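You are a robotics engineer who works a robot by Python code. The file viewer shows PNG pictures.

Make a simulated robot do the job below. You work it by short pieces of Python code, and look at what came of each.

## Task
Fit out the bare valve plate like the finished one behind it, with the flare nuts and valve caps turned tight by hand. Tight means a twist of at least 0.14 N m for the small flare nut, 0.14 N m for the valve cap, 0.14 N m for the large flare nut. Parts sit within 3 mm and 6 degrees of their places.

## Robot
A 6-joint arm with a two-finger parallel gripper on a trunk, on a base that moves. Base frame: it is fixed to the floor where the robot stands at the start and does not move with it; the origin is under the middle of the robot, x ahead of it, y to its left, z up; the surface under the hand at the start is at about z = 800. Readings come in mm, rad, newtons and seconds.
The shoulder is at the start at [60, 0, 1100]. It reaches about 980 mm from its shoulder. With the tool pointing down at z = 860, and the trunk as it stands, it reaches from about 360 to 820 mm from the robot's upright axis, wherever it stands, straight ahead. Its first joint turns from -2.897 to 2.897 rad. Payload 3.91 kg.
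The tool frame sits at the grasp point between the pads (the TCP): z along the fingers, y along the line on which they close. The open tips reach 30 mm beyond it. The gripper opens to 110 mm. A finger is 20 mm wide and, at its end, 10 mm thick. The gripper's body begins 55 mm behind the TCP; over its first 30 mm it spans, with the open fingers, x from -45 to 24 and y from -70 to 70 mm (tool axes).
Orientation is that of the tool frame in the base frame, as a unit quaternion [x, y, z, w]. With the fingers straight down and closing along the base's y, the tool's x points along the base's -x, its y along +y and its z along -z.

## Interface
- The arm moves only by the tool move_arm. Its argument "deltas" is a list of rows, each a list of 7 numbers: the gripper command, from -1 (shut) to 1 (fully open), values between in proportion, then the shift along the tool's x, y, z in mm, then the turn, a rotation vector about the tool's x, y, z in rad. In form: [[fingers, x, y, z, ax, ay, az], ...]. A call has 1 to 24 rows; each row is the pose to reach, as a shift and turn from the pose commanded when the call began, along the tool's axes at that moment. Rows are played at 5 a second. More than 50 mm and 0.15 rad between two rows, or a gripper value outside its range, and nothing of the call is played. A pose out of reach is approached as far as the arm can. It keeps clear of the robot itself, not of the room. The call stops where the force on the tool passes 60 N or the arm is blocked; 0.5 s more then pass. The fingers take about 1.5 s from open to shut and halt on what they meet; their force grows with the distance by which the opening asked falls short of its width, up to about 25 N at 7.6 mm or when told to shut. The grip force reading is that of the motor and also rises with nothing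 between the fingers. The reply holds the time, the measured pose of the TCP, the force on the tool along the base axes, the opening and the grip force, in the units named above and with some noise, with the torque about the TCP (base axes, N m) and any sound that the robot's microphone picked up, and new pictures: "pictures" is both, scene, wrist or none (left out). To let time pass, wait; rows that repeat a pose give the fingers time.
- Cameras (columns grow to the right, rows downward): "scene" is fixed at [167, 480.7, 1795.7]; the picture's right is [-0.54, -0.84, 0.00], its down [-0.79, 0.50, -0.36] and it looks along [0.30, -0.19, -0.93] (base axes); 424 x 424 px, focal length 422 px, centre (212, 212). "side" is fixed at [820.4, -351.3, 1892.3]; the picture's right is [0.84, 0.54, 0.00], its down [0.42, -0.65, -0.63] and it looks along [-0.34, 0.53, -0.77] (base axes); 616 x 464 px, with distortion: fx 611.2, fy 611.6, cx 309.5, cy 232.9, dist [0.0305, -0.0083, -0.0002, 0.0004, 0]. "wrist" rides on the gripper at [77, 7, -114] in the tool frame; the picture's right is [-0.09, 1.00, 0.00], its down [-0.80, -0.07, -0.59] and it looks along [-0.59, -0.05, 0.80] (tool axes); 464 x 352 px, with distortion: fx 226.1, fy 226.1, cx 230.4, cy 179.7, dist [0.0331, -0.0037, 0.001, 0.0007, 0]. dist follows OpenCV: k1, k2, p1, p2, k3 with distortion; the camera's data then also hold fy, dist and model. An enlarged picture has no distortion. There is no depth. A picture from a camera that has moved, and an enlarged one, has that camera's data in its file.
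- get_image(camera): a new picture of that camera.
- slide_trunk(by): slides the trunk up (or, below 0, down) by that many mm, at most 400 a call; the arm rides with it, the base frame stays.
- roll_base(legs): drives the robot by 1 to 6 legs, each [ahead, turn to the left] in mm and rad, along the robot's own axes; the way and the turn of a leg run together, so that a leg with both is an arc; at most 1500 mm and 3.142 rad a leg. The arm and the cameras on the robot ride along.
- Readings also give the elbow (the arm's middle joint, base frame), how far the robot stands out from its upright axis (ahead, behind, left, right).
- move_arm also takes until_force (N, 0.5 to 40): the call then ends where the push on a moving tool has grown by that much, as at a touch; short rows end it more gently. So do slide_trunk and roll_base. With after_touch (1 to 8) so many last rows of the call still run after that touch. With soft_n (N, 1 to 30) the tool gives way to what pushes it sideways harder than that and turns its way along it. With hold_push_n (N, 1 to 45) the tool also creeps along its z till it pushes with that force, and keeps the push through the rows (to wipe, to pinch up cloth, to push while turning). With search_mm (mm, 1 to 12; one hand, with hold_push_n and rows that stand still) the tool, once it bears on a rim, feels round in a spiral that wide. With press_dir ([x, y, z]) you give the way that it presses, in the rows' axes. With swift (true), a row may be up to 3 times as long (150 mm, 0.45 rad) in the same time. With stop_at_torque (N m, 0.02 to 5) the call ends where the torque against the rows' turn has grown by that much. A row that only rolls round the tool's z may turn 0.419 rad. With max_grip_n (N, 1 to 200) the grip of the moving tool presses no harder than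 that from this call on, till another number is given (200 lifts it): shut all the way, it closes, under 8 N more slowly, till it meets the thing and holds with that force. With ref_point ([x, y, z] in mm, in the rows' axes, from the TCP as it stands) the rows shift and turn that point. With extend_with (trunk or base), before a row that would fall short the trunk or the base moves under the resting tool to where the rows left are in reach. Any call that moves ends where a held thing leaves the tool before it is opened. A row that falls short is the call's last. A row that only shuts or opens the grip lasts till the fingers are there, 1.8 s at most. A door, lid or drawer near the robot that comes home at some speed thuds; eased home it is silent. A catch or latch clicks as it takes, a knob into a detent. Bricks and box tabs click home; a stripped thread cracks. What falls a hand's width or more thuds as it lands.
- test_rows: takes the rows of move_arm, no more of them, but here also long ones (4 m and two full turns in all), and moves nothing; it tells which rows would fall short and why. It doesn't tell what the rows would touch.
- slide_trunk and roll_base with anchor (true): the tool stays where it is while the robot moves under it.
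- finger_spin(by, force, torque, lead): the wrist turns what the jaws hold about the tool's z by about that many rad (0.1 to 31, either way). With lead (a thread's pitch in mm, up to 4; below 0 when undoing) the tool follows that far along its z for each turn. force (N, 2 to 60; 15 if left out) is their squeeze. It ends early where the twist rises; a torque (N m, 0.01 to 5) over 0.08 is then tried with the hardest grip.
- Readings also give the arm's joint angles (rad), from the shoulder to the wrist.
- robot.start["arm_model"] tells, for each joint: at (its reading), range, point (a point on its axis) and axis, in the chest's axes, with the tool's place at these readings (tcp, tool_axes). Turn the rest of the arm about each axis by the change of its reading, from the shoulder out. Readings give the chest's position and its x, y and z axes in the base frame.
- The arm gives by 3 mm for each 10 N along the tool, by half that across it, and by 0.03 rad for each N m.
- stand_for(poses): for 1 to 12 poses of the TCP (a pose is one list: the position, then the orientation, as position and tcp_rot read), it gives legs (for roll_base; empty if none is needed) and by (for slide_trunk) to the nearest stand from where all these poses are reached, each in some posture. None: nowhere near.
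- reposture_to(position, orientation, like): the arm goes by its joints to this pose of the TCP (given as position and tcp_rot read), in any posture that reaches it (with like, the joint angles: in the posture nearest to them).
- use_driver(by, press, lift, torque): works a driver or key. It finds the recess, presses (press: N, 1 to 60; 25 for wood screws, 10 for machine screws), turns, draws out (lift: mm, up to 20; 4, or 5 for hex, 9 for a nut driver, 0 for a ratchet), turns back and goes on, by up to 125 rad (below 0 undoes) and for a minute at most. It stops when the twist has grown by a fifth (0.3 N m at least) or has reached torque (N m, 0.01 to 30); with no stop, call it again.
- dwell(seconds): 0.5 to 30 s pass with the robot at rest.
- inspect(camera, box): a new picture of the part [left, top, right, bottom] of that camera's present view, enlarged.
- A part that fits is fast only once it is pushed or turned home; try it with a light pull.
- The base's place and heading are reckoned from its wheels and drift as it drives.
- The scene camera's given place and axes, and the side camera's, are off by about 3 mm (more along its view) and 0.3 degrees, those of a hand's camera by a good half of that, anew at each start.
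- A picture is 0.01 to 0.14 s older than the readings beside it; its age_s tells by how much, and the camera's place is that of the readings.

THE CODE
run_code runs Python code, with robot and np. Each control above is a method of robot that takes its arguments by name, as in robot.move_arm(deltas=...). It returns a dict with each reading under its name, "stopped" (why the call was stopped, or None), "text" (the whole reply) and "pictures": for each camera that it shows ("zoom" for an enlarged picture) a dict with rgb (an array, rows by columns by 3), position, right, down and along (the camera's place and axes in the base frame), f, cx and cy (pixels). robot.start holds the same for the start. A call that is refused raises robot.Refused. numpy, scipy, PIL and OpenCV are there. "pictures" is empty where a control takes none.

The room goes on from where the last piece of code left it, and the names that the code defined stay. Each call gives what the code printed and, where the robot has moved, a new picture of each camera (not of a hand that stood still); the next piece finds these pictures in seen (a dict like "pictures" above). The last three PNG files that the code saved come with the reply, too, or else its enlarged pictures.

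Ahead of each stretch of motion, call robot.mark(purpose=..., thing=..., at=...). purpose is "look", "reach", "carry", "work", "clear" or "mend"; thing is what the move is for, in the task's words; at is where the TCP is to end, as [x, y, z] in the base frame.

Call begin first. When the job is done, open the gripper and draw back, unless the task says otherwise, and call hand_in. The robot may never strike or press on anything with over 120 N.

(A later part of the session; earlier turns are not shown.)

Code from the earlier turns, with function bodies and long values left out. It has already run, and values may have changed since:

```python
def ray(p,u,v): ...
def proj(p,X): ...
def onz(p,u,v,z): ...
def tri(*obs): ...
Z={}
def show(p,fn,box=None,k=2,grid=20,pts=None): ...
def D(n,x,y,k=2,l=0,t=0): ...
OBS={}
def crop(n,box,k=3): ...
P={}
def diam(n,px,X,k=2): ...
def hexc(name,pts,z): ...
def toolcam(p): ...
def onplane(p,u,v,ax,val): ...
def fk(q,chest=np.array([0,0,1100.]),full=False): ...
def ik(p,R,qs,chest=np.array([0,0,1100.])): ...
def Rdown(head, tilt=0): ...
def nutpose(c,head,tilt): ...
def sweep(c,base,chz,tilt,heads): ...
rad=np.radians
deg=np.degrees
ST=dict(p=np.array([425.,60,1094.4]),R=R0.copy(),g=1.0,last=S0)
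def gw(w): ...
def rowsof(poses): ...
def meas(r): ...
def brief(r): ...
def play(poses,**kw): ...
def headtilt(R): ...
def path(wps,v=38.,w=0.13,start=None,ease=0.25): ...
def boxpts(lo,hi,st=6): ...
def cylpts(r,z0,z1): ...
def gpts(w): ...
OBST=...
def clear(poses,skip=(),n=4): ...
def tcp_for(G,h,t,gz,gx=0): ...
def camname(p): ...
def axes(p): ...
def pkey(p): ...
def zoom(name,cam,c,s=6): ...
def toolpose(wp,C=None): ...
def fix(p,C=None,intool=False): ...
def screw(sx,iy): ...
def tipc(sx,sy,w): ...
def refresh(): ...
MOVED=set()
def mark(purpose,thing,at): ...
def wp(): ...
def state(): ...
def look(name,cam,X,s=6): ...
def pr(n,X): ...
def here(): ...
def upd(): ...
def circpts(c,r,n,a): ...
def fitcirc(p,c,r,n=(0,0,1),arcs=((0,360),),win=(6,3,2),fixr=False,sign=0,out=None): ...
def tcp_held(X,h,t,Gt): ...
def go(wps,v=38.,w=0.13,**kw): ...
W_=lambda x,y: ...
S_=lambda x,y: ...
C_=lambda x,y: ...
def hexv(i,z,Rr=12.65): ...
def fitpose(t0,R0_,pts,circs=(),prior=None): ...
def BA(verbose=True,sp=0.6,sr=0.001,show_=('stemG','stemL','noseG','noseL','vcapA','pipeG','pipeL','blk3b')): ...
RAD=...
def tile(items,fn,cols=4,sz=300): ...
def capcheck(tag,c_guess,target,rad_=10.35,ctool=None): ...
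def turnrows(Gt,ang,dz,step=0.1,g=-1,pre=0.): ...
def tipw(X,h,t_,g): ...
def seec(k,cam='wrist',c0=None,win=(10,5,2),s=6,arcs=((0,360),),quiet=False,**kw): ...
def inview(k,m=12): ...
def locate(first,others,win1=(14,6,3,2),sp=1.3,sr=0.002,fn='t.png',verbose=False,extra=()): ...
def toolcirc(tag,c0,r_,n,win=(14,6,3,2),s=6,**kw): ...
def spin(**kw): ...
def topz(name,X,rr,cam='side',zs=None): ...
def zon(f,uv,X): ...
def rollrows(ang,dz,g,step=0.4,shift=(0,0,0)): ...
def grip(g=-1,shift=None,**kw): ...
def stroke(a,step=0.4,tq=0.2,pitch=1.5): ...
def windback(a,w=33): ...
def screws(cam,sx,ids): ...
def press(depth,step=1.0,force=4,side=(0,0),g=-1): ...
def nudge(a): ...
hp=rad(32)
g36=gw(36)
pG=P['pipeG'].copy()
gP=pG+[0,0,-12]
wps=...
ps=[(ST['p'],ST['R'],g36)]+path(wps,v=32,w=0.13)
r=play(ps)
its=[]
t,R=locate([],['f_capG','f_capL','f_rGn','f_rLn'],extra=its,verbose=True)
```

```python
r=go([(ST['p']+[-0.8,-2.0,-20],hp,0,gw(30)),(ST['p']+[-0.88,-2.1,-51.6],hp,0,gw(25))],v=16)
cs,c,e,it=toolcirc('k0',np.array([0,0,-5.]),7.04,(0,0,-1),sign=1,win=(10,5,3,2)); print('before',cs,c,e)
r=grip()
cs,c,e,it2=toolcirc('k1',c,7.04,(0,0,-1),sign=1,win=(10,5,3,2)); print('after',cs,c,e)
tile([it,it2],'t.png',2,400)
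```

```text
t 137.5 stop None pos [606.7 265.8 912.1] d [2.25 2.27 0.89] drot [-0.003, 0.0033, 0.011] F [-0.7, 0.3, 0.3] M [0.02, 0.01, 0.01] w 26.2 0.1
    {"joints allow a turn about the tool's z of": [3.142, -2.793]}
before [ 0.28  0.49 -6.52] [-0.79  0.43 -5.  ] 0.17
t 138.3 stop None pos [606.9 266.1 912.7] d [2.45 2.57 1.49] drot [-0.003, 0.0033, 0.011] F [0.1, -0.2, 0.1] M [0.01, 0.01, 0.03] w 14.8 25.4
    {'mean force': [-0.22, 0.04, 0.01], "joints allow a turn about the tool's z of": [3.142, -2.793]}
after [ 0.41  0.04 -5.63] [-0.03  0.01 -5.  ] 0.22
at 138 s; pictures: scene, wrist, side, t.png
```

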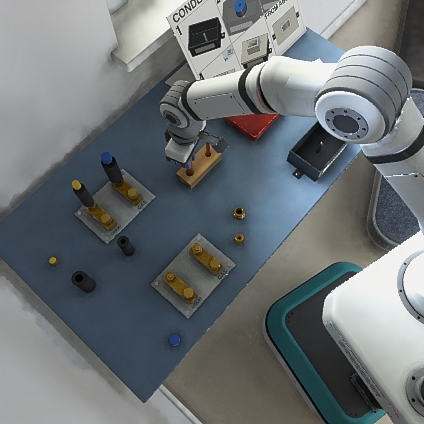

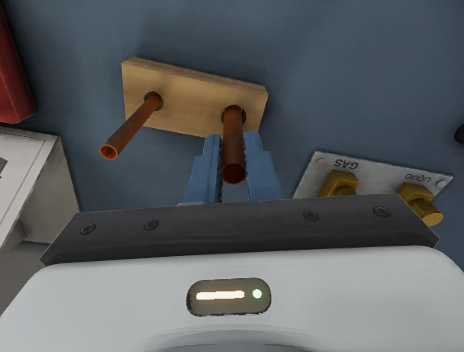

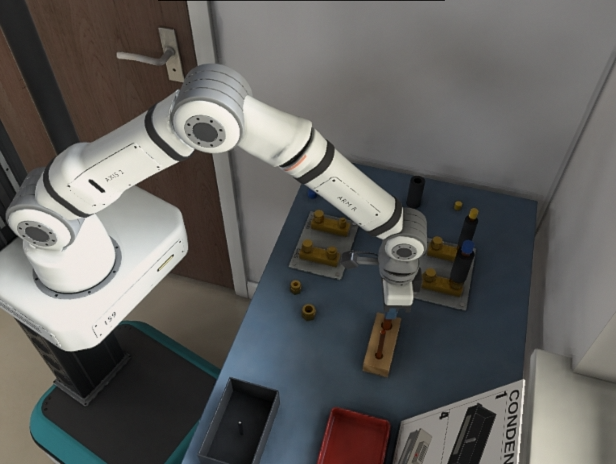

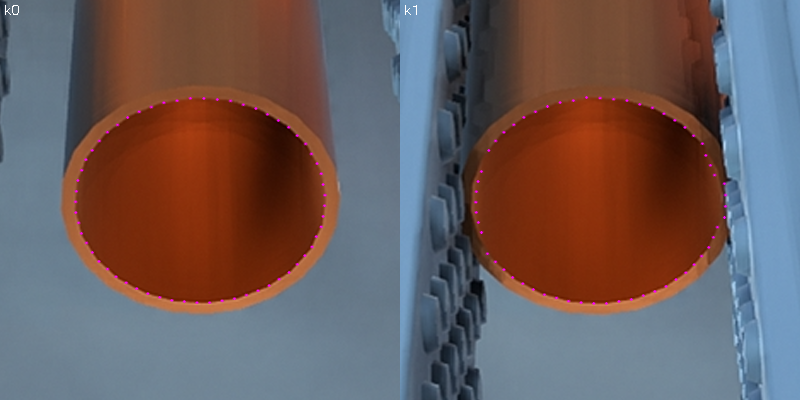

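```python
MOVED.add('pipeG'); OBST.pop('pipeG'); nG=P['noseG'].copy(); p_=ST['p'].copy()
hov=nG+[0,0,12+114]-np.array([1,2,1.5])*0.5
wps=[(p_+[0,0,22],hp,0,-1),(p_+[0,0,46],hp,0,-1),(p_+[-22,11,80],hp,0,-1),(hov+[30,-15,20],hp,0,-1),(hov,hp,0,-1)]
ps=path(wps,v=20); print(len(ps),[np.round(a-p_,1).tolist() for a,b,c in ps[:7]])
mark('carry','thick copper pipe',nG+[0,0,108])
r=go(wps,v=20)
look('h14a','wrist',nG+[0,0,12],6); show(Z['h14a'],'h14a.png',pts=[pr('h14a',nG)])
look('h14s','side',nG+[0,0,45]); show(Z['h14s'],'h14s.png',pts=[pr('h14s',nG)])
look('h14c','scene',nG+[0,0,45]); show(Z['h14c'],'h14c.png',pts=[pr('h14c',nG)])
```

```text
16 [[0.0, 0.0, 6.9], [0.0, 0.0, 20.7], [0.0, 0.0, 40.4], [-3.4, 1.7, 59.5], [-13.9, 6.9, 75.2], [-30.3, 15.2, 80.7], [-47.9, 24.2, 81.8]]
t 142.0 stop None pos [419.7 356.8 975.7] d [-0.93 -0.11  0.67] drot [-0.003, 0.0033, 0.011] F [0.9, 0.1, -0.5] M [0.02, -0.01, -0.03] w 14.8 24.4
    {"joints allow a turn about the tool's z of": [2.793, -3.142]}
at 142 s; pictures: scene, wrist, side, h14a.png, h14s.png, h14c.png
```

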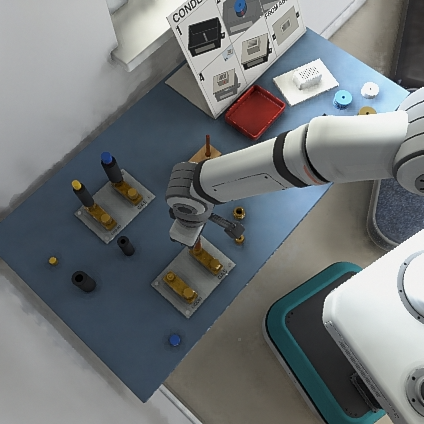

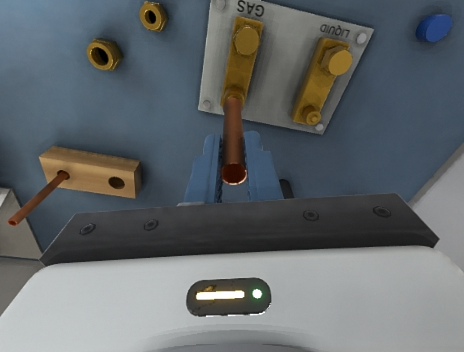

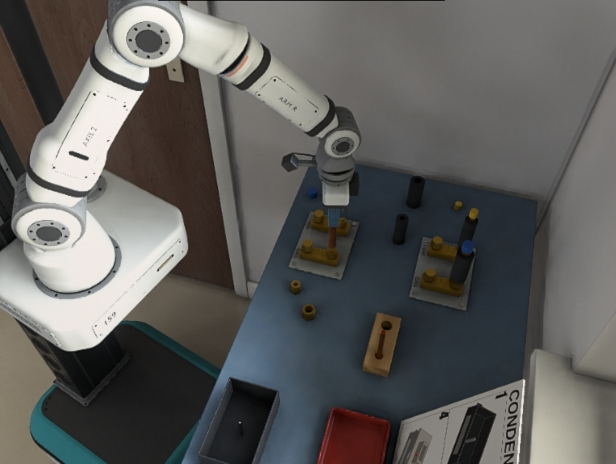

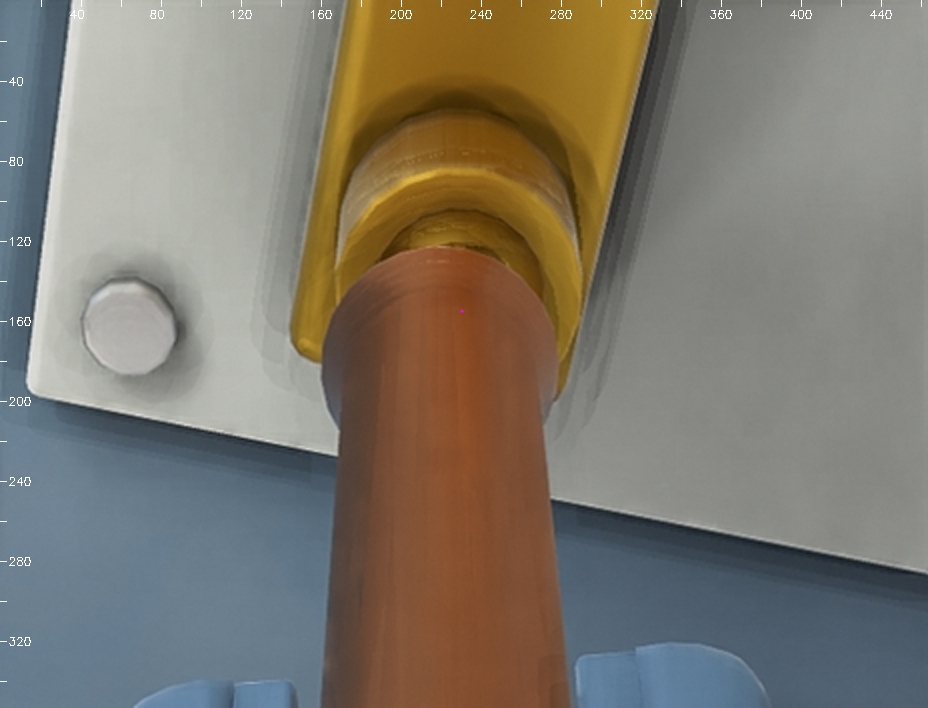

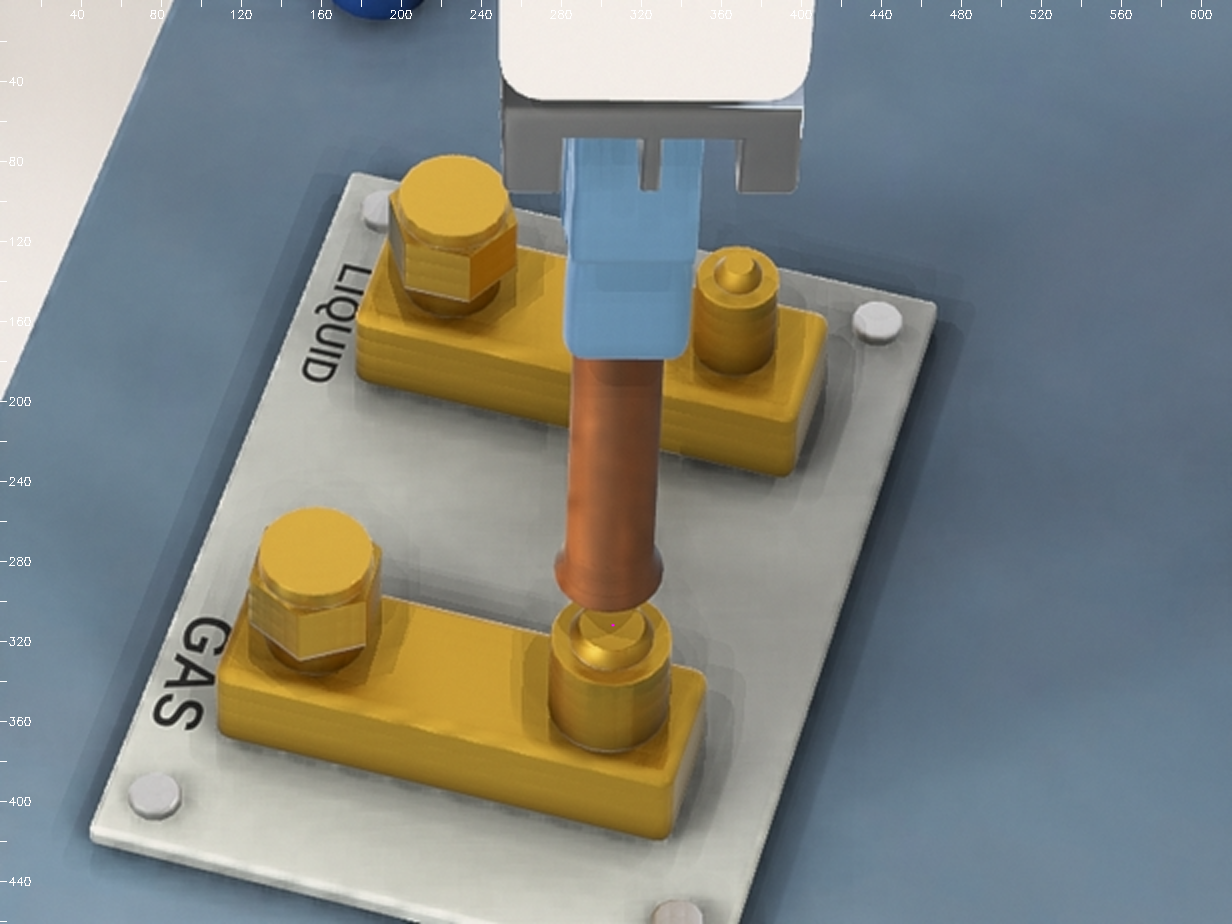

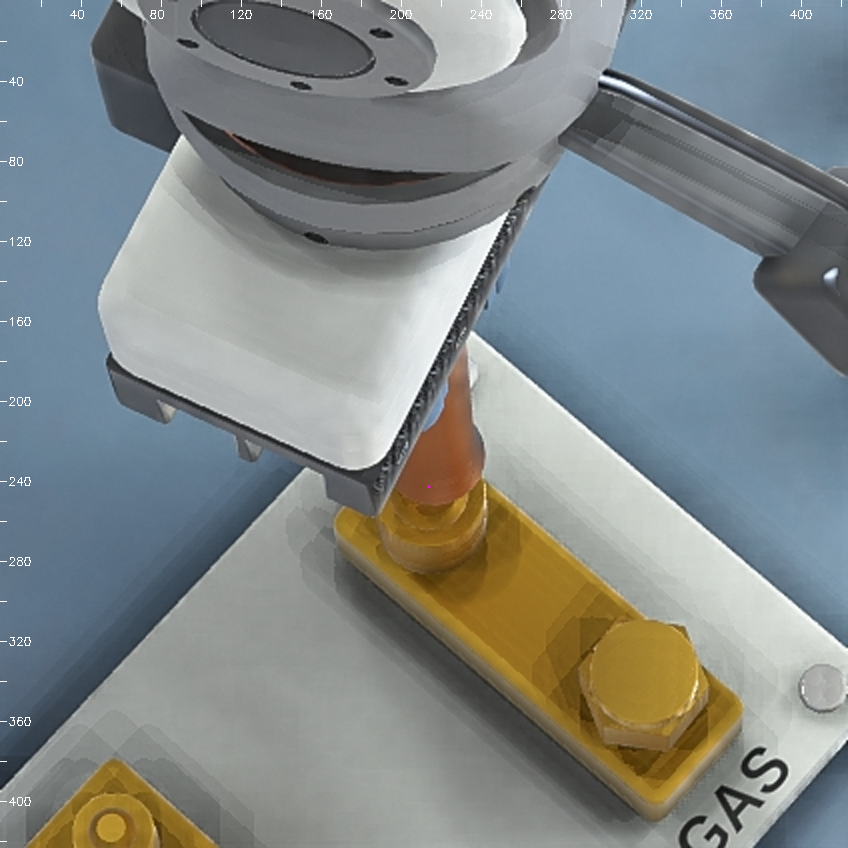

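```python
P['capL']=P['stemL']+[0,0,7.2]; RAD['capL']=10.33; OBS['capL']=[]
for k in ('capL','capG'):
    k,ob,it=seec(k,'side',win=(4,2)); 
    if ob: OBS[k].append(ob)
t,R=locate(['capG','capL'],['noseL','rGf','rLf','rLn','nutL','blue'],win1=(10,5,3,2))
def arcto(p,X,half):
    d=fix(p)['position']-X; a=deg(np.arctan2(d[1],d[0])); return ((a-half,a+half),)
def rimfit(views,X,r_,half=80,win=(8,4,2),fixr=False):
    obs=[];its=[]
    for z,X0 in views:
        f=fix(z); o=[]; c,rr,e=fitcirc(f,X if X0 is None else X0,r_,arcs=arcto(z,X,half),win=win,out=o,fixr=fixr); obs.append((f,*proj(f,c))); its.append((z,o,'r%.2f e%.2f'%(rr,e)))
    Y,e=tri(*obs); return Y,e,its
nG=P['noseG']
X0=tri((fix(Z['h14a']),*D('h14a',440,365)[1:]),(fix(Z['h14s']),*D('h14s',609,568)[1:])); print(X0)
fl,e,its=rimfit([(Z['h14a'],None),(Z['h14s'],None)],X0[0],9.65,95,win=(4,2)); print('flare',fl-nG,e,'in tool',R.T@(fl-t))
cs,c,e,it2=toolcirc('k1',np.array([0,0,-5.3]),7.04,(0,0,-1),sign=1,win=(5,3,2)); top=t+R@c; ax_=top-fl; print('top in tool',cs,c,'length',np.linalg.norm(ax_),'axis',np.round(ax_/np.linalg.norm(ax_),4).tolist())
tile(its+[it2],'t2.png',3,350)
```

```text
capL side [-0.23  0.06] 10.29 0.15 
capG side [-0.21  0.08] 10.22 0.17 
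capG wrist [ 0.1  -0.36] 10.46 0.31 
capL wrist [-0.03 -0.36] 10.36 0.29 
(array([420.81, 355.92, 867.97]), [0.13, 0.13])
flare [-0.25 -2.   17.9 ] [0.04, 0.04] in tool [ -0.15  -0.08 108.9 ]
top in tool [ 0.35  0.04 -5.56] [ 0.17  0.03 -5.3 ] length 114.20064640199537 axis [-0.0015, 0.0035, 1.0]
at 142 s; pictures: t.png, t2.png
```

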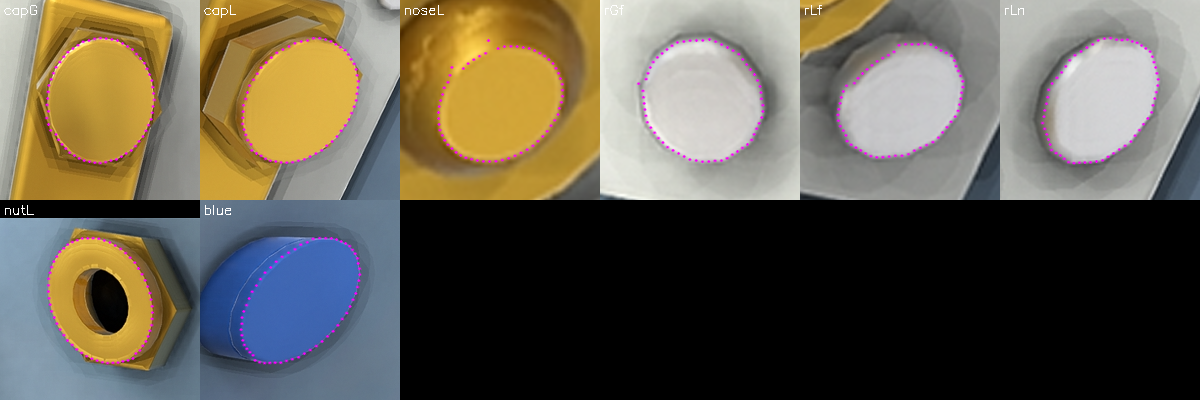

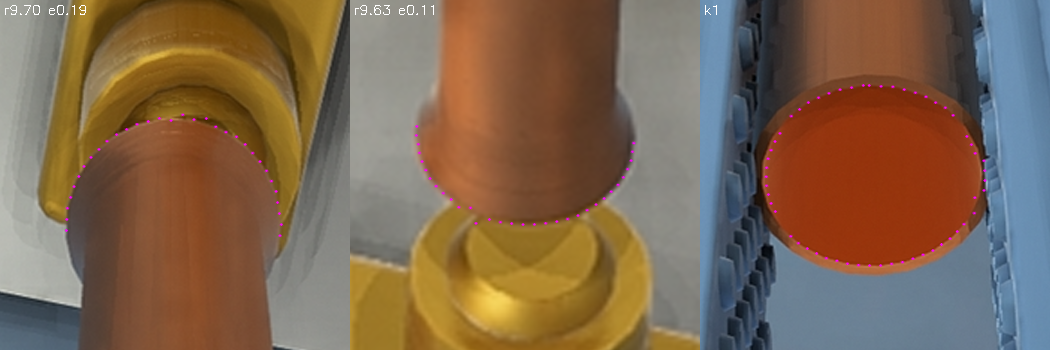

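```python
flT=R.T@(fl-t)
r=go([(ST['p']+[0.25,2.0,-16.5],hp,0,-1)],v=8)
def flarecheck(nose,r_,guess):
    t,R=locate(['capG','capL'],['rGf','rLf','rLn','rGn'],win1=(10,5,3,2),fn=None); n=P[nose]; X=t+R@flT
    a=look('fa','wrist',n); s=look('fs','side',n+[0,0,20])
    fl,e,its=rimfit([(a,None),(s,None)],X,r_,95,win=(4,2)); print('flare',fl-n,e,'via tool',X-n); tile(its,'t2.png',2,450); return fl-n
d=flarecheck('noseG',9.65,None)
```

```text
t 143.2 stop None pos [421.2 360.2 959.8] d [0.32 1.29 1.27] drot [-0.003, 0.0033, 0.011] F [0.5, 0.2, 0.0] M [0.02, -0.01, -0.02] w 14.8 25.5
    {"joints allow a turn about the tool's z of": [2.793, -3.142]}
capG wrist [0.85 1.09] 10.45 0.37 
capL wrist [0.97 1.18] 10.33 0.31 
flare [0.07 0.72 1.28] [0.09, 0.09] via tool [-0.17  0.61  1.91]
at 143 s; pictures: scene, wrist, side, t2.png
```

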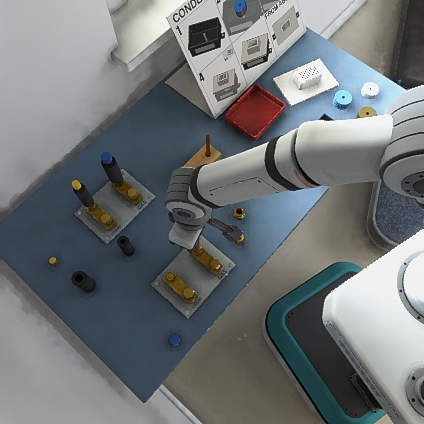

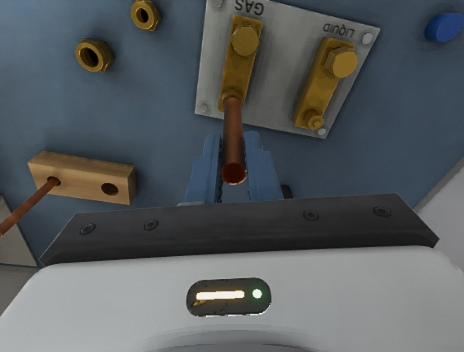

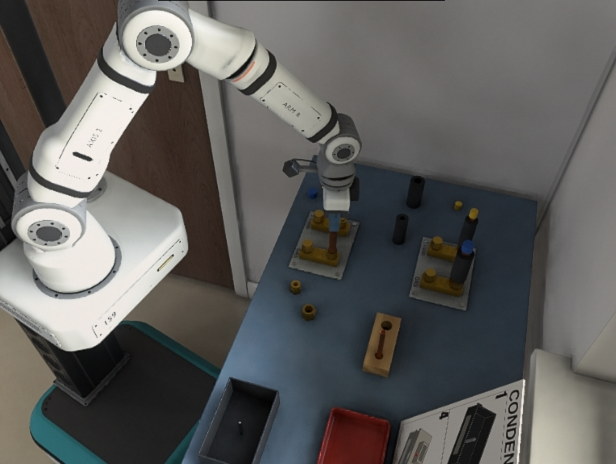

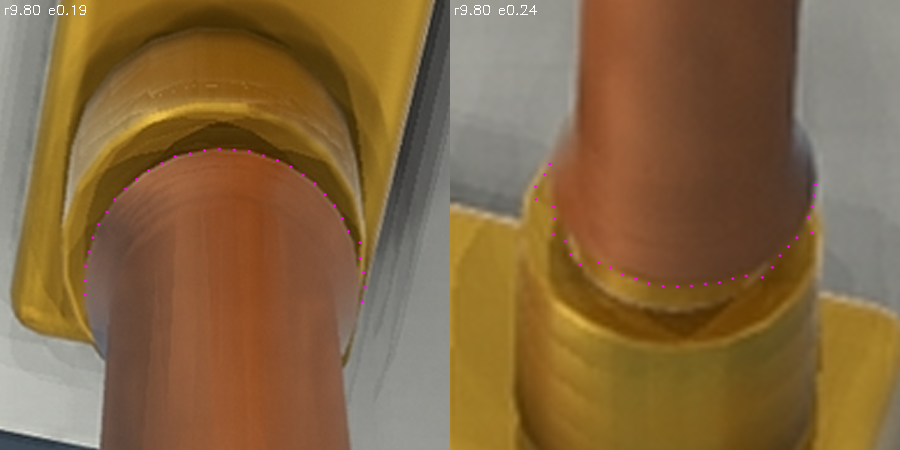

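```python
r,went=press(10,1.0,4,side=(0.05,-0.6))
d=flarecheck('noseG',9.7,None)
cs,c,e,it2=toolcirc('k1',np.array([0,0,-5.3]),7.04,(0,0,-1),sign=1,win=(5,3,2)); t,R=here(); print('top',t+R@c-P['noseG'],c,cs, 'model cap top',P['f_blue'][2]-P['noseG'][2])
```

```text
t 145.2 stop stopped in row 7: the force on the tool changed by as much as was asked; the commanded pose now lies on the row's line, as far along as the tool got pos [421.4 359.2 954.2] d [0. 0. 0.] drot [0.0, 0.0, 0.0] F [-0.6, 0.6, 1.7] M [0.02, 0.01, -0.01] w 14.8 25.2
    {"joints allow a turn about the tool's z of": [2.793, -3.142], 'stopped in row 7': "the force on the tool changed by as much as was asked; the commanded pose now lies on the row's line, as far along as the tool got"}
  went down 5.6
capG wrist [-0.47 -0.33] 10.47 0.33 
capL wrist [-0.55 -0.07] 10.36 0.32 
flare [ 0.66 -0.51 -3.55] [0.31, 0.31] via tool [ 0.16 -0.28 -3.01]
top [  0.12   0.   111.19] [ 0.18  0.02 -5.3 ] [ 0.36  0.03 -5.56] model cap top 114.97357246198851
at 145 s; pictures: scene, wrist, side, t2.png
```

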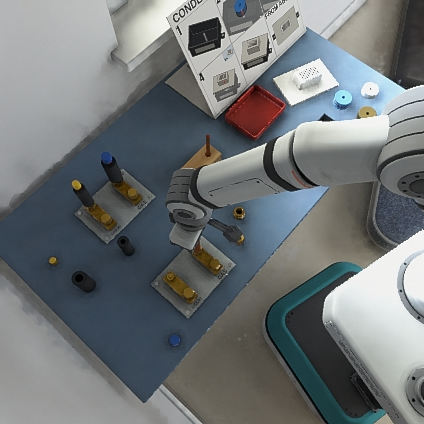

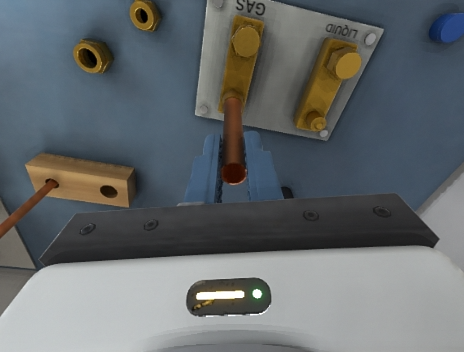

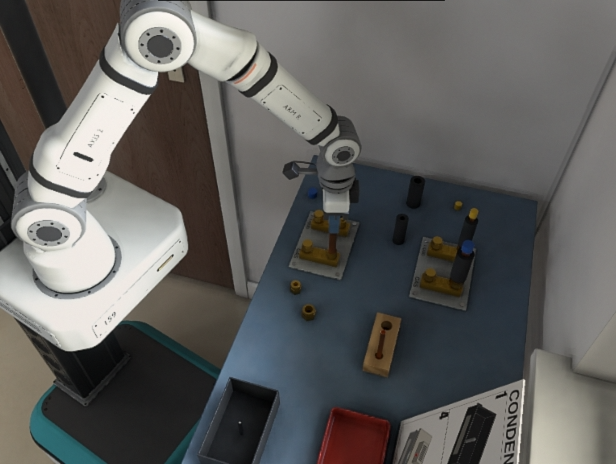

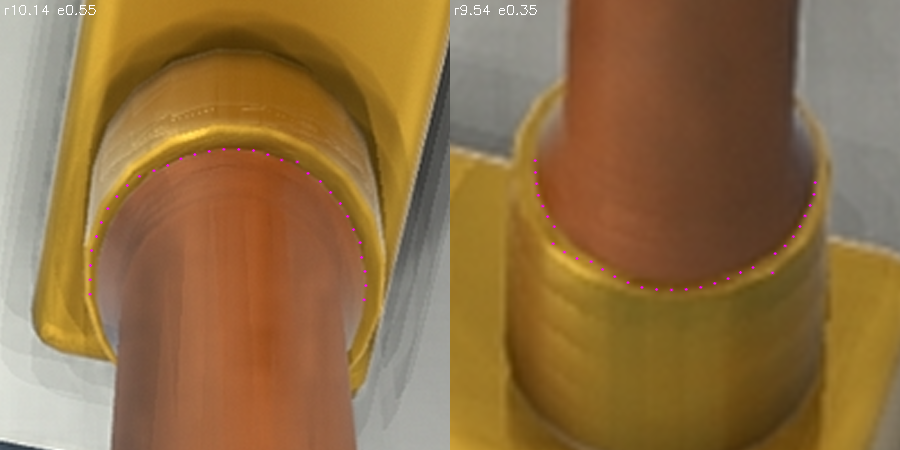

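```python
mark('clear','thick copper pipe',ST['p']+[0,0,50])
r=play([(ST['p'],ST['R'],gw(21))]*2)
cs,c,e,it2=toolcirc('k1',np.array([0,0,-5.3]),7.04,(0,0,-1),sign=1,win=(12,5,3,2)); print(c,cs,e)
print('model: sleeve top',P['f_slvG'],P['f_slvL'],'loose sleeves',P['slvG'],P['slvL'],'nuts',P['nutG'],P['nutL'],'noses',P['noseG'],P['noseL'])
for nm,qs,qt in (('nutG',[(626,720),(713,704),(565,662)],[(626,677),(713,662),(566,620),(741,586)]),('nutL',[(484,407),(552,389),(432,371)],[(484,363),(552,344),(431,326),(567,289)])):
    f=fix(Z['nut_side']); c=P[nm]; B=[onz(f,*D('nut_side',*q)[1:],800.) for q in qs]
    print(nm,[(round(np.hypot(*(b-c)[:2]),2),round(deg(np.arctan2(*(b-c)[1::-1]))%60,1)) for b in B],'hex top',[round(zon(f,D('nut_side',*q)[1:],b)[2],1) for q,b in zip(qt,B)])
tile([it2],'t2.png',1,400)
```

```text
t 146.2 stop None pos [421.5 359.3 954. ] d [0.57 0.99 1.07] drot [-0.003, 0.0033, 0.011] F [-0.8, 0.3, -0.5] M [0.02, 0.0, 0.03] w 20.4 0.0
    {'mean force': [0.2, -0.08, 0.13], "joints allow a turn about the tool's z of": [2.793, -3.142]}
[ 0.11 -0.3  -5.3 ] [ 0.48 -0.27 -5.84] 0.22
model: sleeve top [679.81 432.57 936.54] [654.67 518.97 937.29] loose sleeves [492.95 616.45 878.27] [516.08 495.24 878.51] nuts [451.67 216.86 823.22] [394.82 254.1  823.27] noses [421.14 357.91 849.84] [396.23 444.17 849.86]
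nutG [(np.float64(15.09), np.float64(44.9)), (np.float64(15.23), np.float64(45.9)), (np.float64(15.52), np.float64(42.8))] hex top [np.float64(814.0), np.float64(813.7), np.float64(813.6)]
nutL [(np.float64(12.14), np.float64(50.5)), (np.float64(12.41), np.float64(52.7)), (np.float64(12.73), np.float64(51.9))] hex top [np.float64(813.9), np.float64(814.2), np.float64(814.2)]
at 146 s; pictures: scene, wrist, side, t2.png
```

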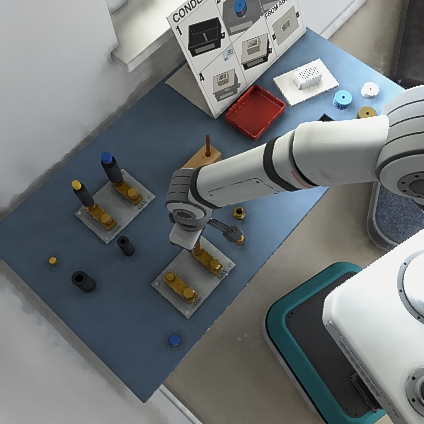

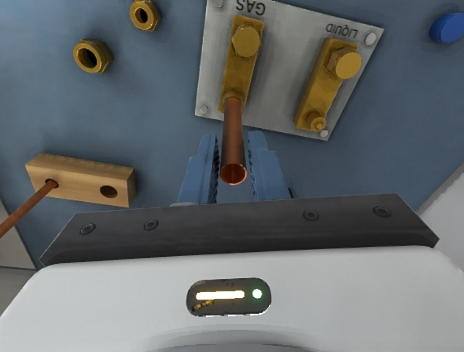

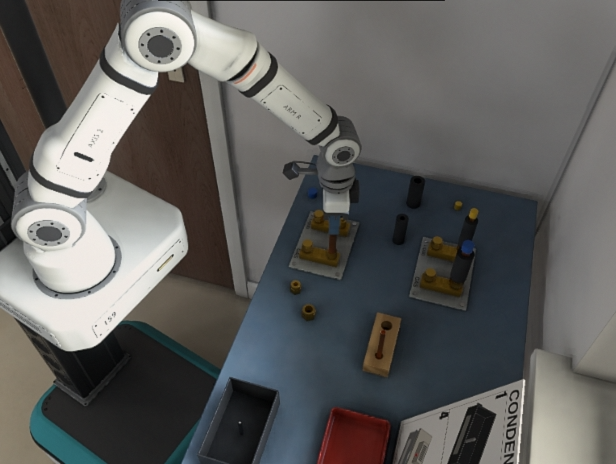

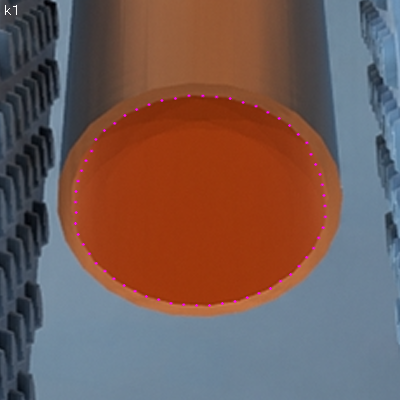

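```python
OBST['pipeG2']=(P['noseG']+[0,0,111.2],8); OBST['holder']=(P['holeG']+[0,0,0],30); refresh()
hN,tN=rad(45),rad(31); nut=P['nutG'].copy(); g44=gw(44)
gN=tcp_for([*nut[:2],810.8],hN,tN,25)
p_=ST['p'].copy()
wps=[(p_+[0,0,22],hp,0,gw(34)),(p_+[0,0,48],hp,0,g44),(p_+[18,-60,58],rad(36),rad(9),g44),(gN+[0,0,115],rad(43),rad(26),g44),(gN+[0,0,34],hN,tN,g44)]
ST['g']=gw(30)
ps=path(wps,v=24,w=0.12); print(len(ps),clear(ps[4:]),clear([(gN,Rdown(hN,tN),gw(40))],skip=['nutG']))
mark('clear','thick copper pipe',wps[1][0]); mark('reach','large flare nut',gN)
r=go(wps,v=24,w=0.12)
look('h15a','wrist',nut,5); show(Z['h15a'],'h15a.png',pts=[pr('h15a',nut)])
```

```text
15 [('fing:nutG', 13.9), ('fing:pipeG2', 18.3), ('fing:nutL', 28.9), ('fing:table', 35.4)] [('fing:table', 1.4), ('fing:nutL', 23.6), ('body:pipeG2', 55.3), ('body:noseG', 57.1)]
t 149.7 stop None pos [462.6 227.6 867.5] d [1.83 1.63 1.27] drot [-0.0038, 0.0026, 0.0129] F [0.3, -0.2, 0.4] M [-0.01, 0.0, -0.02] w 44.0 0.0
    {"joints allow a turn about the tool's z of": [3.142, -2.793]}
at 150 s; pictures: scene, wrist, side, h15a.png
```

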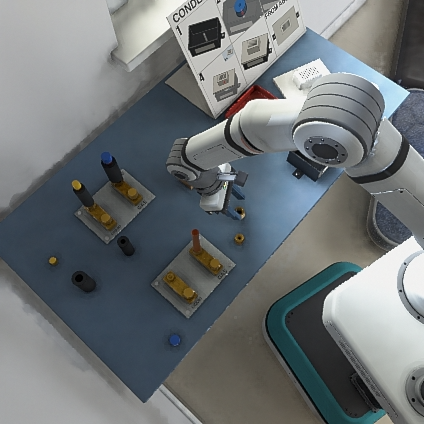

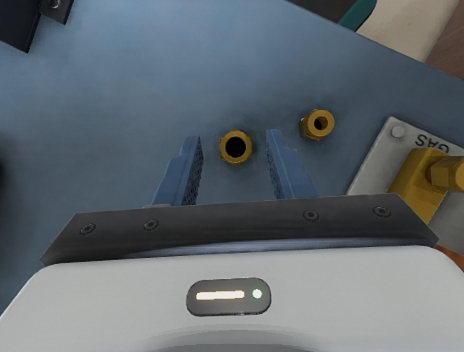

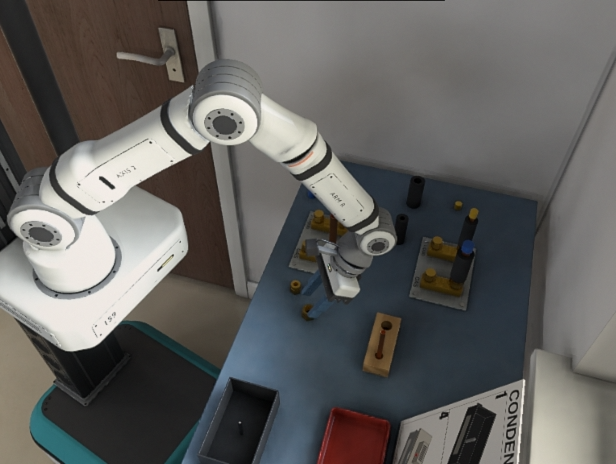

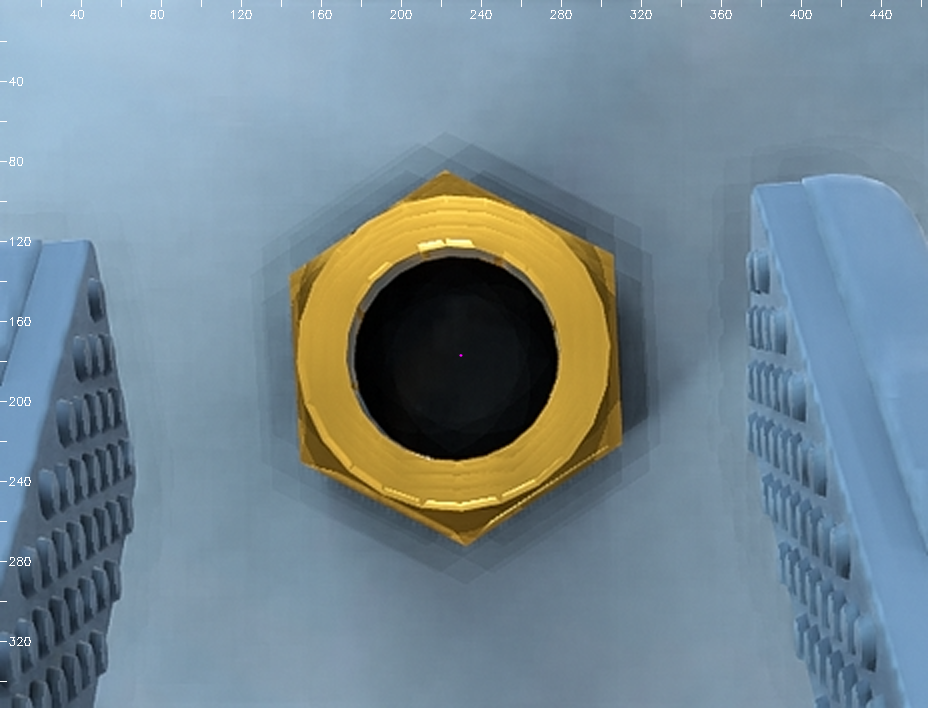

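```python
RAD.update(nutG=12.35,nutL=9.9)
t,R=locate(['nutG','nutL'],['rGn','capG'],win1=(7,4,2))
f=fix(Z['h15a']); V=np.array([onz(f,*D('h15a',*q)[1:],814) for q in [(446,170),(614,254),(622,444),(466,546),(301,461),(290,275)]]); c=V.mean(0); d=V-c
print('hex',c,np.hypot(d[:,0],d[:,1]),deg(np.arctan2(d[:,1],d[:,0]))%60,'nut',P['nutG'])
print('bore',fitcirc(f,P['nutG'],8.3,win=(3,2),sign=1))
print('G',t+R@[0,0,25],deg(headtilt(R)),'y tilt',R[2,1])
```

```text
nutG wrist [ 0.31 -0.53] 12.3 0.2 
nutL wrist [ 0.81 -0.83] 9.83 0.17 
hex [451.63 216.85 814.  ] [15.56 15.64 15.56 15.61 15.54 15.55] [44.71 44.84 44.5  44.68 44.52 44.78] nut [451.65 216.84 823.15]
bore (array([451.65, 216.81, 823.15]), np.float64(8.415494024411265), 0.18)
G [454.03 217.87 847.52] [45.71 31.26] y tilt -0.00272929009919602
at 150 s; pictures: t.png
```

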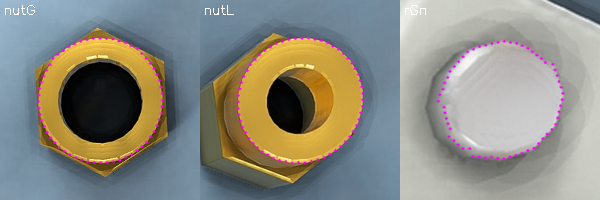

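```python
hN=rad(44)
r=go([(ST['p']+[-2.3,-1.0,-20],hN,tN,gw(40)),(ST['p']+[-2.38,-1.03,-37.1],hN,tN,gw(37))],v=9,until_force=4)
r=grip()
t,R=locate(['nutL'],['rGn'],win1=(10,5,3,2),fn=None); upN=R.T@np.array([0,0,1.]); print('up in tool',upN,'G',t+R@[0,0,25])
c0=R.T@(P['nutG']-t); cs,cb,e,it0=toolcirc('k0',c0,12.3,upN,win=(8,4,2),arcs=((-50,50),(130,230))); print(c0,cs,cb,e)
if 25<r['grip_width']<28:
    mark('carry','large flare nut',P['noseG']+[0,0,20])
    r=go([(ST['p']+[0,0,22],hN,tN,-1)],v=10)
    cs,c1_,e,it1=toolcirc('k1',cb,12.3,upN,win=(4,2),arcs=((-50,50),(130,230))); print(cs,c1_,e)
    show(Z['k1'],'k1.png')
```

```text
t 151.8 stop None pos [460.7 225.3 831.1] d [2.31 0.36 1.97] drot [-0.0005, 0.0011, 0.0068] F [-0.8, -0.5, 1.7] M [0.0, 0.01, 0.0] w 37.7 0.2
    {"joints allow a turn about the tool's z of": [3.142, -2.793]}
t 152.6 stop None pos [461.  225.3 831.1] d [2.61 0.36 1.97] drot [-0.0005, 0.0011, 0.0068] F [-0.3, -0.1, 0.7] M [0.03, -0.04, 0.01] w 26.2 24.7
    {'mean force': [0.14, -0.46, 1.02], "joints allow a turn about the tool's z of": [3.142, -2.793]}
nutL wrist [ 0.76 -0.66] 9.8 0.19 
up in tool [ 0.52 -0.   -0.86] G [452.29 216.7  810.19]
[ 6.98  0.51 14.14] [ 7.23  0.02 13.87] [ 7.06  0.01 14.19] 0.29
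t 154.0 stop None pos [460.5 225.3 854. ] d [2.11 0.36 2.87] drot [-0.0005, 0.0011, 0.0068] F [-1.3, 0.5, -1.2] M [-0.01, -0.02, 0.0] w 26.2 25.0
    {"joints allow a turn about the tool's z of": [3.142, -2.793]}
[ 7.19  0.03 13.93] [ 7.05  0.02 14.18] 0.25
at 154 s; pictures: scene, wrist, side, k1.png
```

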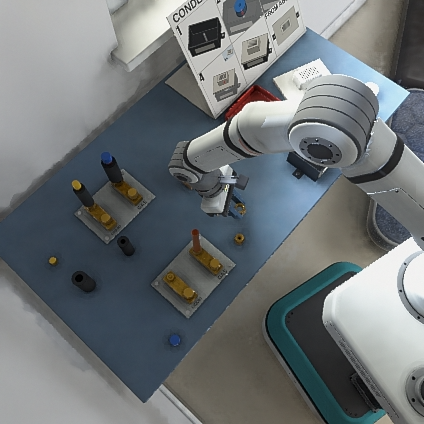

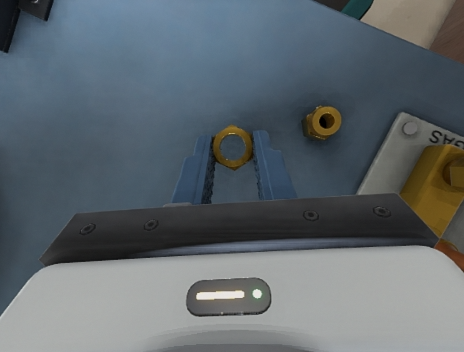

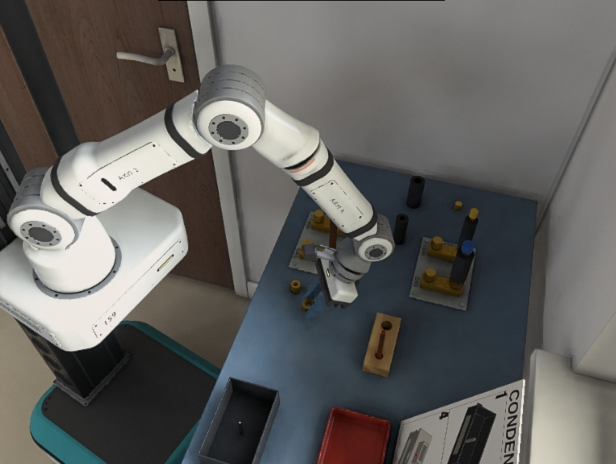

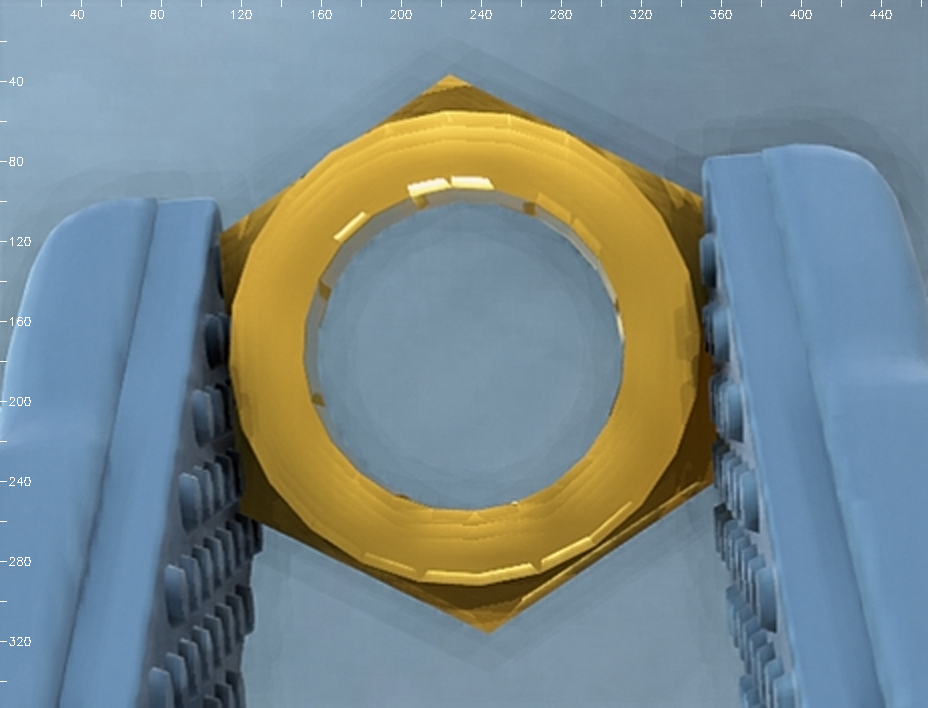

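```python
ntT=np.array([7.12,0.02,14.07]); nmT=ntT-upN*23.2; print(nmT)
MOVED.add('nutG'); OBST.pop('nutG'); nG=P['noseG'].copy()
P['topG']=nG+[0,0,111.2]; RAD['topG']=7.04; OBS['topG']=[]
k,ob,it=seec('topG','scene',win=(3,2),sign=1)
if ob: OBS['topG'].append(ob)
hS=rad(80); tN2=rad(31)
hov=tcp_held(P['topG']+[0,0,9],hS,tN2,nmT)-np.array([1.5,0.5,1.5]); p_=ST['p'].copy()
wps=[(p_+[0,0,70],rad(46),tN,-1),(np.array([455,250,1012.]),rad(58),tN,-1),(hov+[6,-28,22],rad(76),tN,-1),(hov,hS,tN2,-1)]
ps=path(wps,v=24,w=0.11); print(len(ps),clear([(a,b,gw(27)) for a,b,c in ps[:-2]]))
print(np.array([np.r_[a+b@nmT-P['topG']] for a,b,c in ps[-7:]]))
r=go(wps,v=24,w=0.11)
zoom('h16a','wrist',proj(fix(wp(),intool=True),ntT),6); show(Z['h16a'],'h16a.png')
```

```text
[-4.87  0.02 33.93]
topG scene [ 0.37 -0.07] 7.05 0.08 
15 [('fing:pipeG2', 25.9), ('fing:table', 28.3), ('fing:nutL', 31.5), ('body:pipeG2', 54.4)]
[[  23.3  -102.78   23.69]
 [  17.47  -81.39   26.52]
 [  11.46  -59.82   28.33]
 [   5.78  -38.01   29.36]
 [   1.36  -16.95   24.75]
 [  -0.64   -5.76   13.49]
 [  -1.5    -0.5     7.5 ]]
t 157.5 stop None pos [ 421.4  371.4 1002.6] d [-0.6   0.93  2.57] drot [-0.0007, -0.002, 0.0135] F [-0.2, -0.3, -0.8] M [-0.02, 0.03, -0.01] w 26.2 24.7
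    {"joints allow a turn about the tool's z of": [3.316, -2.618]}
at 157 s; pictures: scene, wrist, side, h16a.png
```

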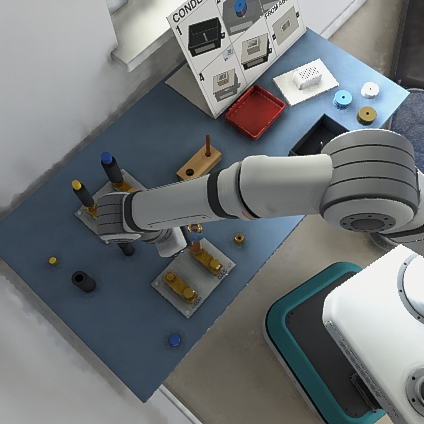

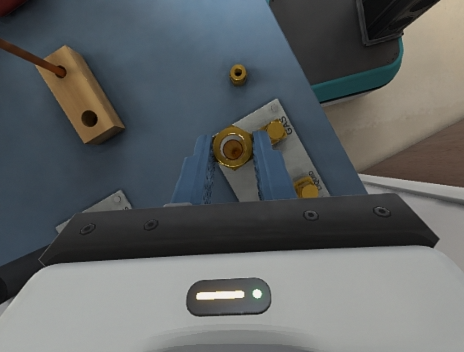

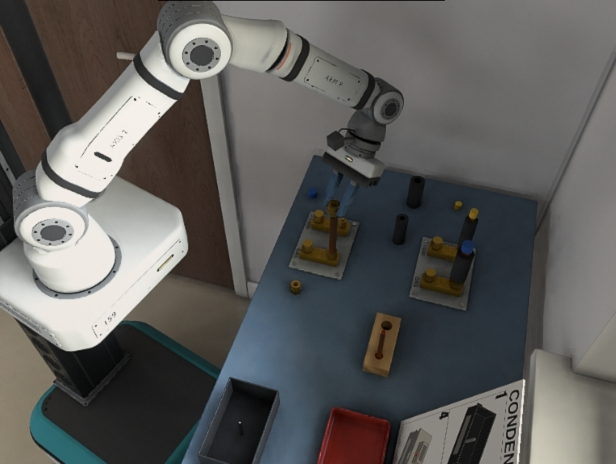

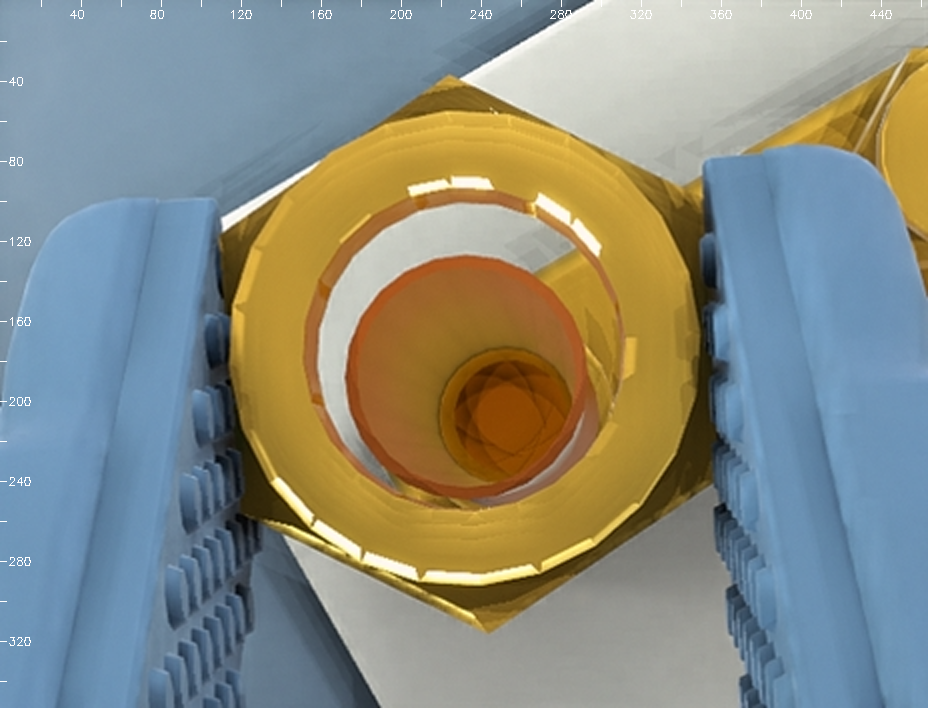

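```python
def borecheck(tag,Rn,Rp,depth,guess=(0,0),win=(12,6,3,2),arcs=((0,360),),sign=0):
    """pipe top (outer radius Rp) against the held nut's axis, in world axes"""
    w_=wp(); t,R=toolpose(w_); up=R.T@np.array([0,0,1.])
    cs,cn,e,it=toolcirc(tag,ntT,Rn,upN,win=(4,2),arcs=((-50,50),(130,230))); fT=fix(Z[tag],intool=True)
    o=[]; c0=cn-up*depth+R.T@np.array([guess[0],guess[1],0]); c,rr,e2=fitcirc(fT,c0,Rp,up,win=win,out=o,arcs=arcs,sign=sign); cam=fT['position']; cs2=cam+(c-cam)*Rp/rr
    print('nut',cn,e,'| pipe-nut (given depth)',R@(c-cn),'(by size)',R@(cs2-cn),'r',round(rr,2),e2); show(Z[tag],'b.png',pts=o+it[1]); return R@(c-cn)
t,R=locate(['nutL','capG'],['rGn','pipeL','f_rGn'],win1=(7,4,2),fn=None)
print('nut top - pipe top',t+R@ntT-P['topG'],'nut axis',np.round(R@upN,4).tolist())
fT=fix(Z['h16a'],intool=True); dep=(t+R@ntT-P['topG'])[2]
o,d=ray(fT,*D('h16a',467,377)[1:]); X=o+d*((ntT-upN*dep-o)@upN)/(d@upN); g=R@(X-ntT); print(g)
d=borecheck('b1',12.3,7.94,dep,g[:2],win=(2,1.5),arcs=((0,360),))
```

```text
nutL wrist [-0.36 -1.13] 9.97 0.1 
capG wrist [-0.22 -0.64] 10.54 0.38 
nut top - pipe top [-0.96 -0.35 33.81] nut axis [-0.0017, -0.003, 1.0]
[  1.1   -0.02 -33.81]
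nut [ 7.11  0.04 14.07] 0.36 | pipe-nut (given depth) [  1.2   -0.03 -33.81] (by size) [  1.26  -0.13 -35.92] r 7.85 0.15
at 157 s; pictures: b.png
```

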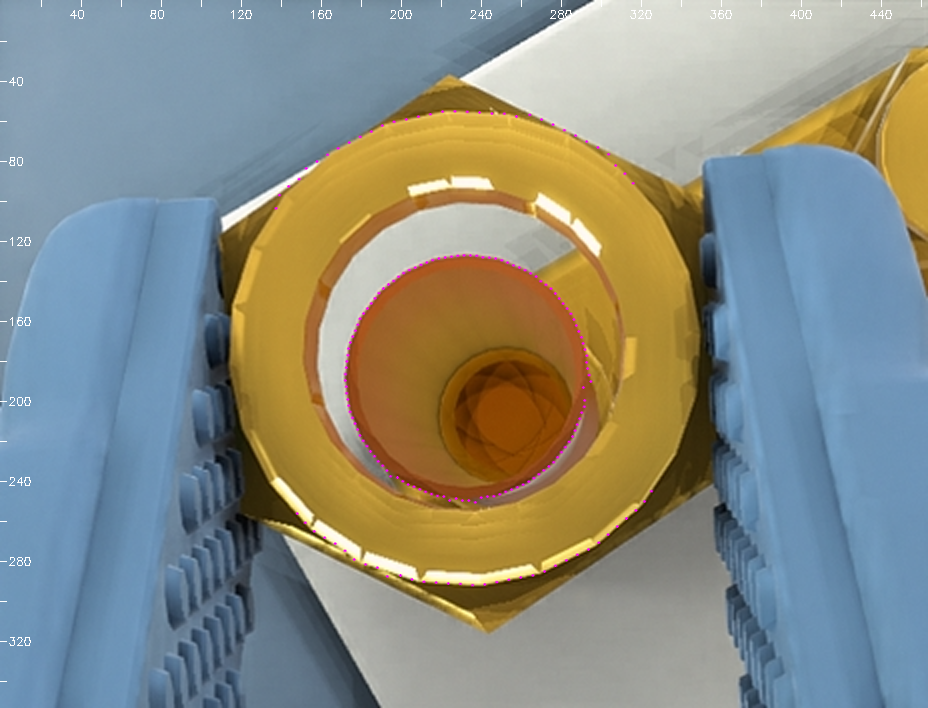

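```python
r=go([(ST['p']+[1.0,0,-8],hS,tN2,-1),(ST['p']+[1.2,0,-20],hS,tN2,-1)],v=7)
RAD['pipeGo']=7.88
d=borecheck('b2',12.3,7.04,13.8,(0,0),win=(7,4,2),sign=0)
```

```text
t 158.8 stop None pos [422.6 372.  980.9] d [-0.6   1.53  0.87] drot [0.0008, -0.0008, 0.0131] F [-0.2, 0.4, 0.3] M [0.03, 0.03, 0.01] w 26.2 25.3
    {"joints allow a turn about the tool's z of": [3.316, -2.618]}
nut [ 7.11  0.04 14.06] 0.31 | pipe-nut (given depth) [  0.01  -0.05 -13.8 ] (by size) [-0.41  0.8   3.33] r 7.9 0.15
at 159 s; pictures: scene, wrist, side, b.png
```

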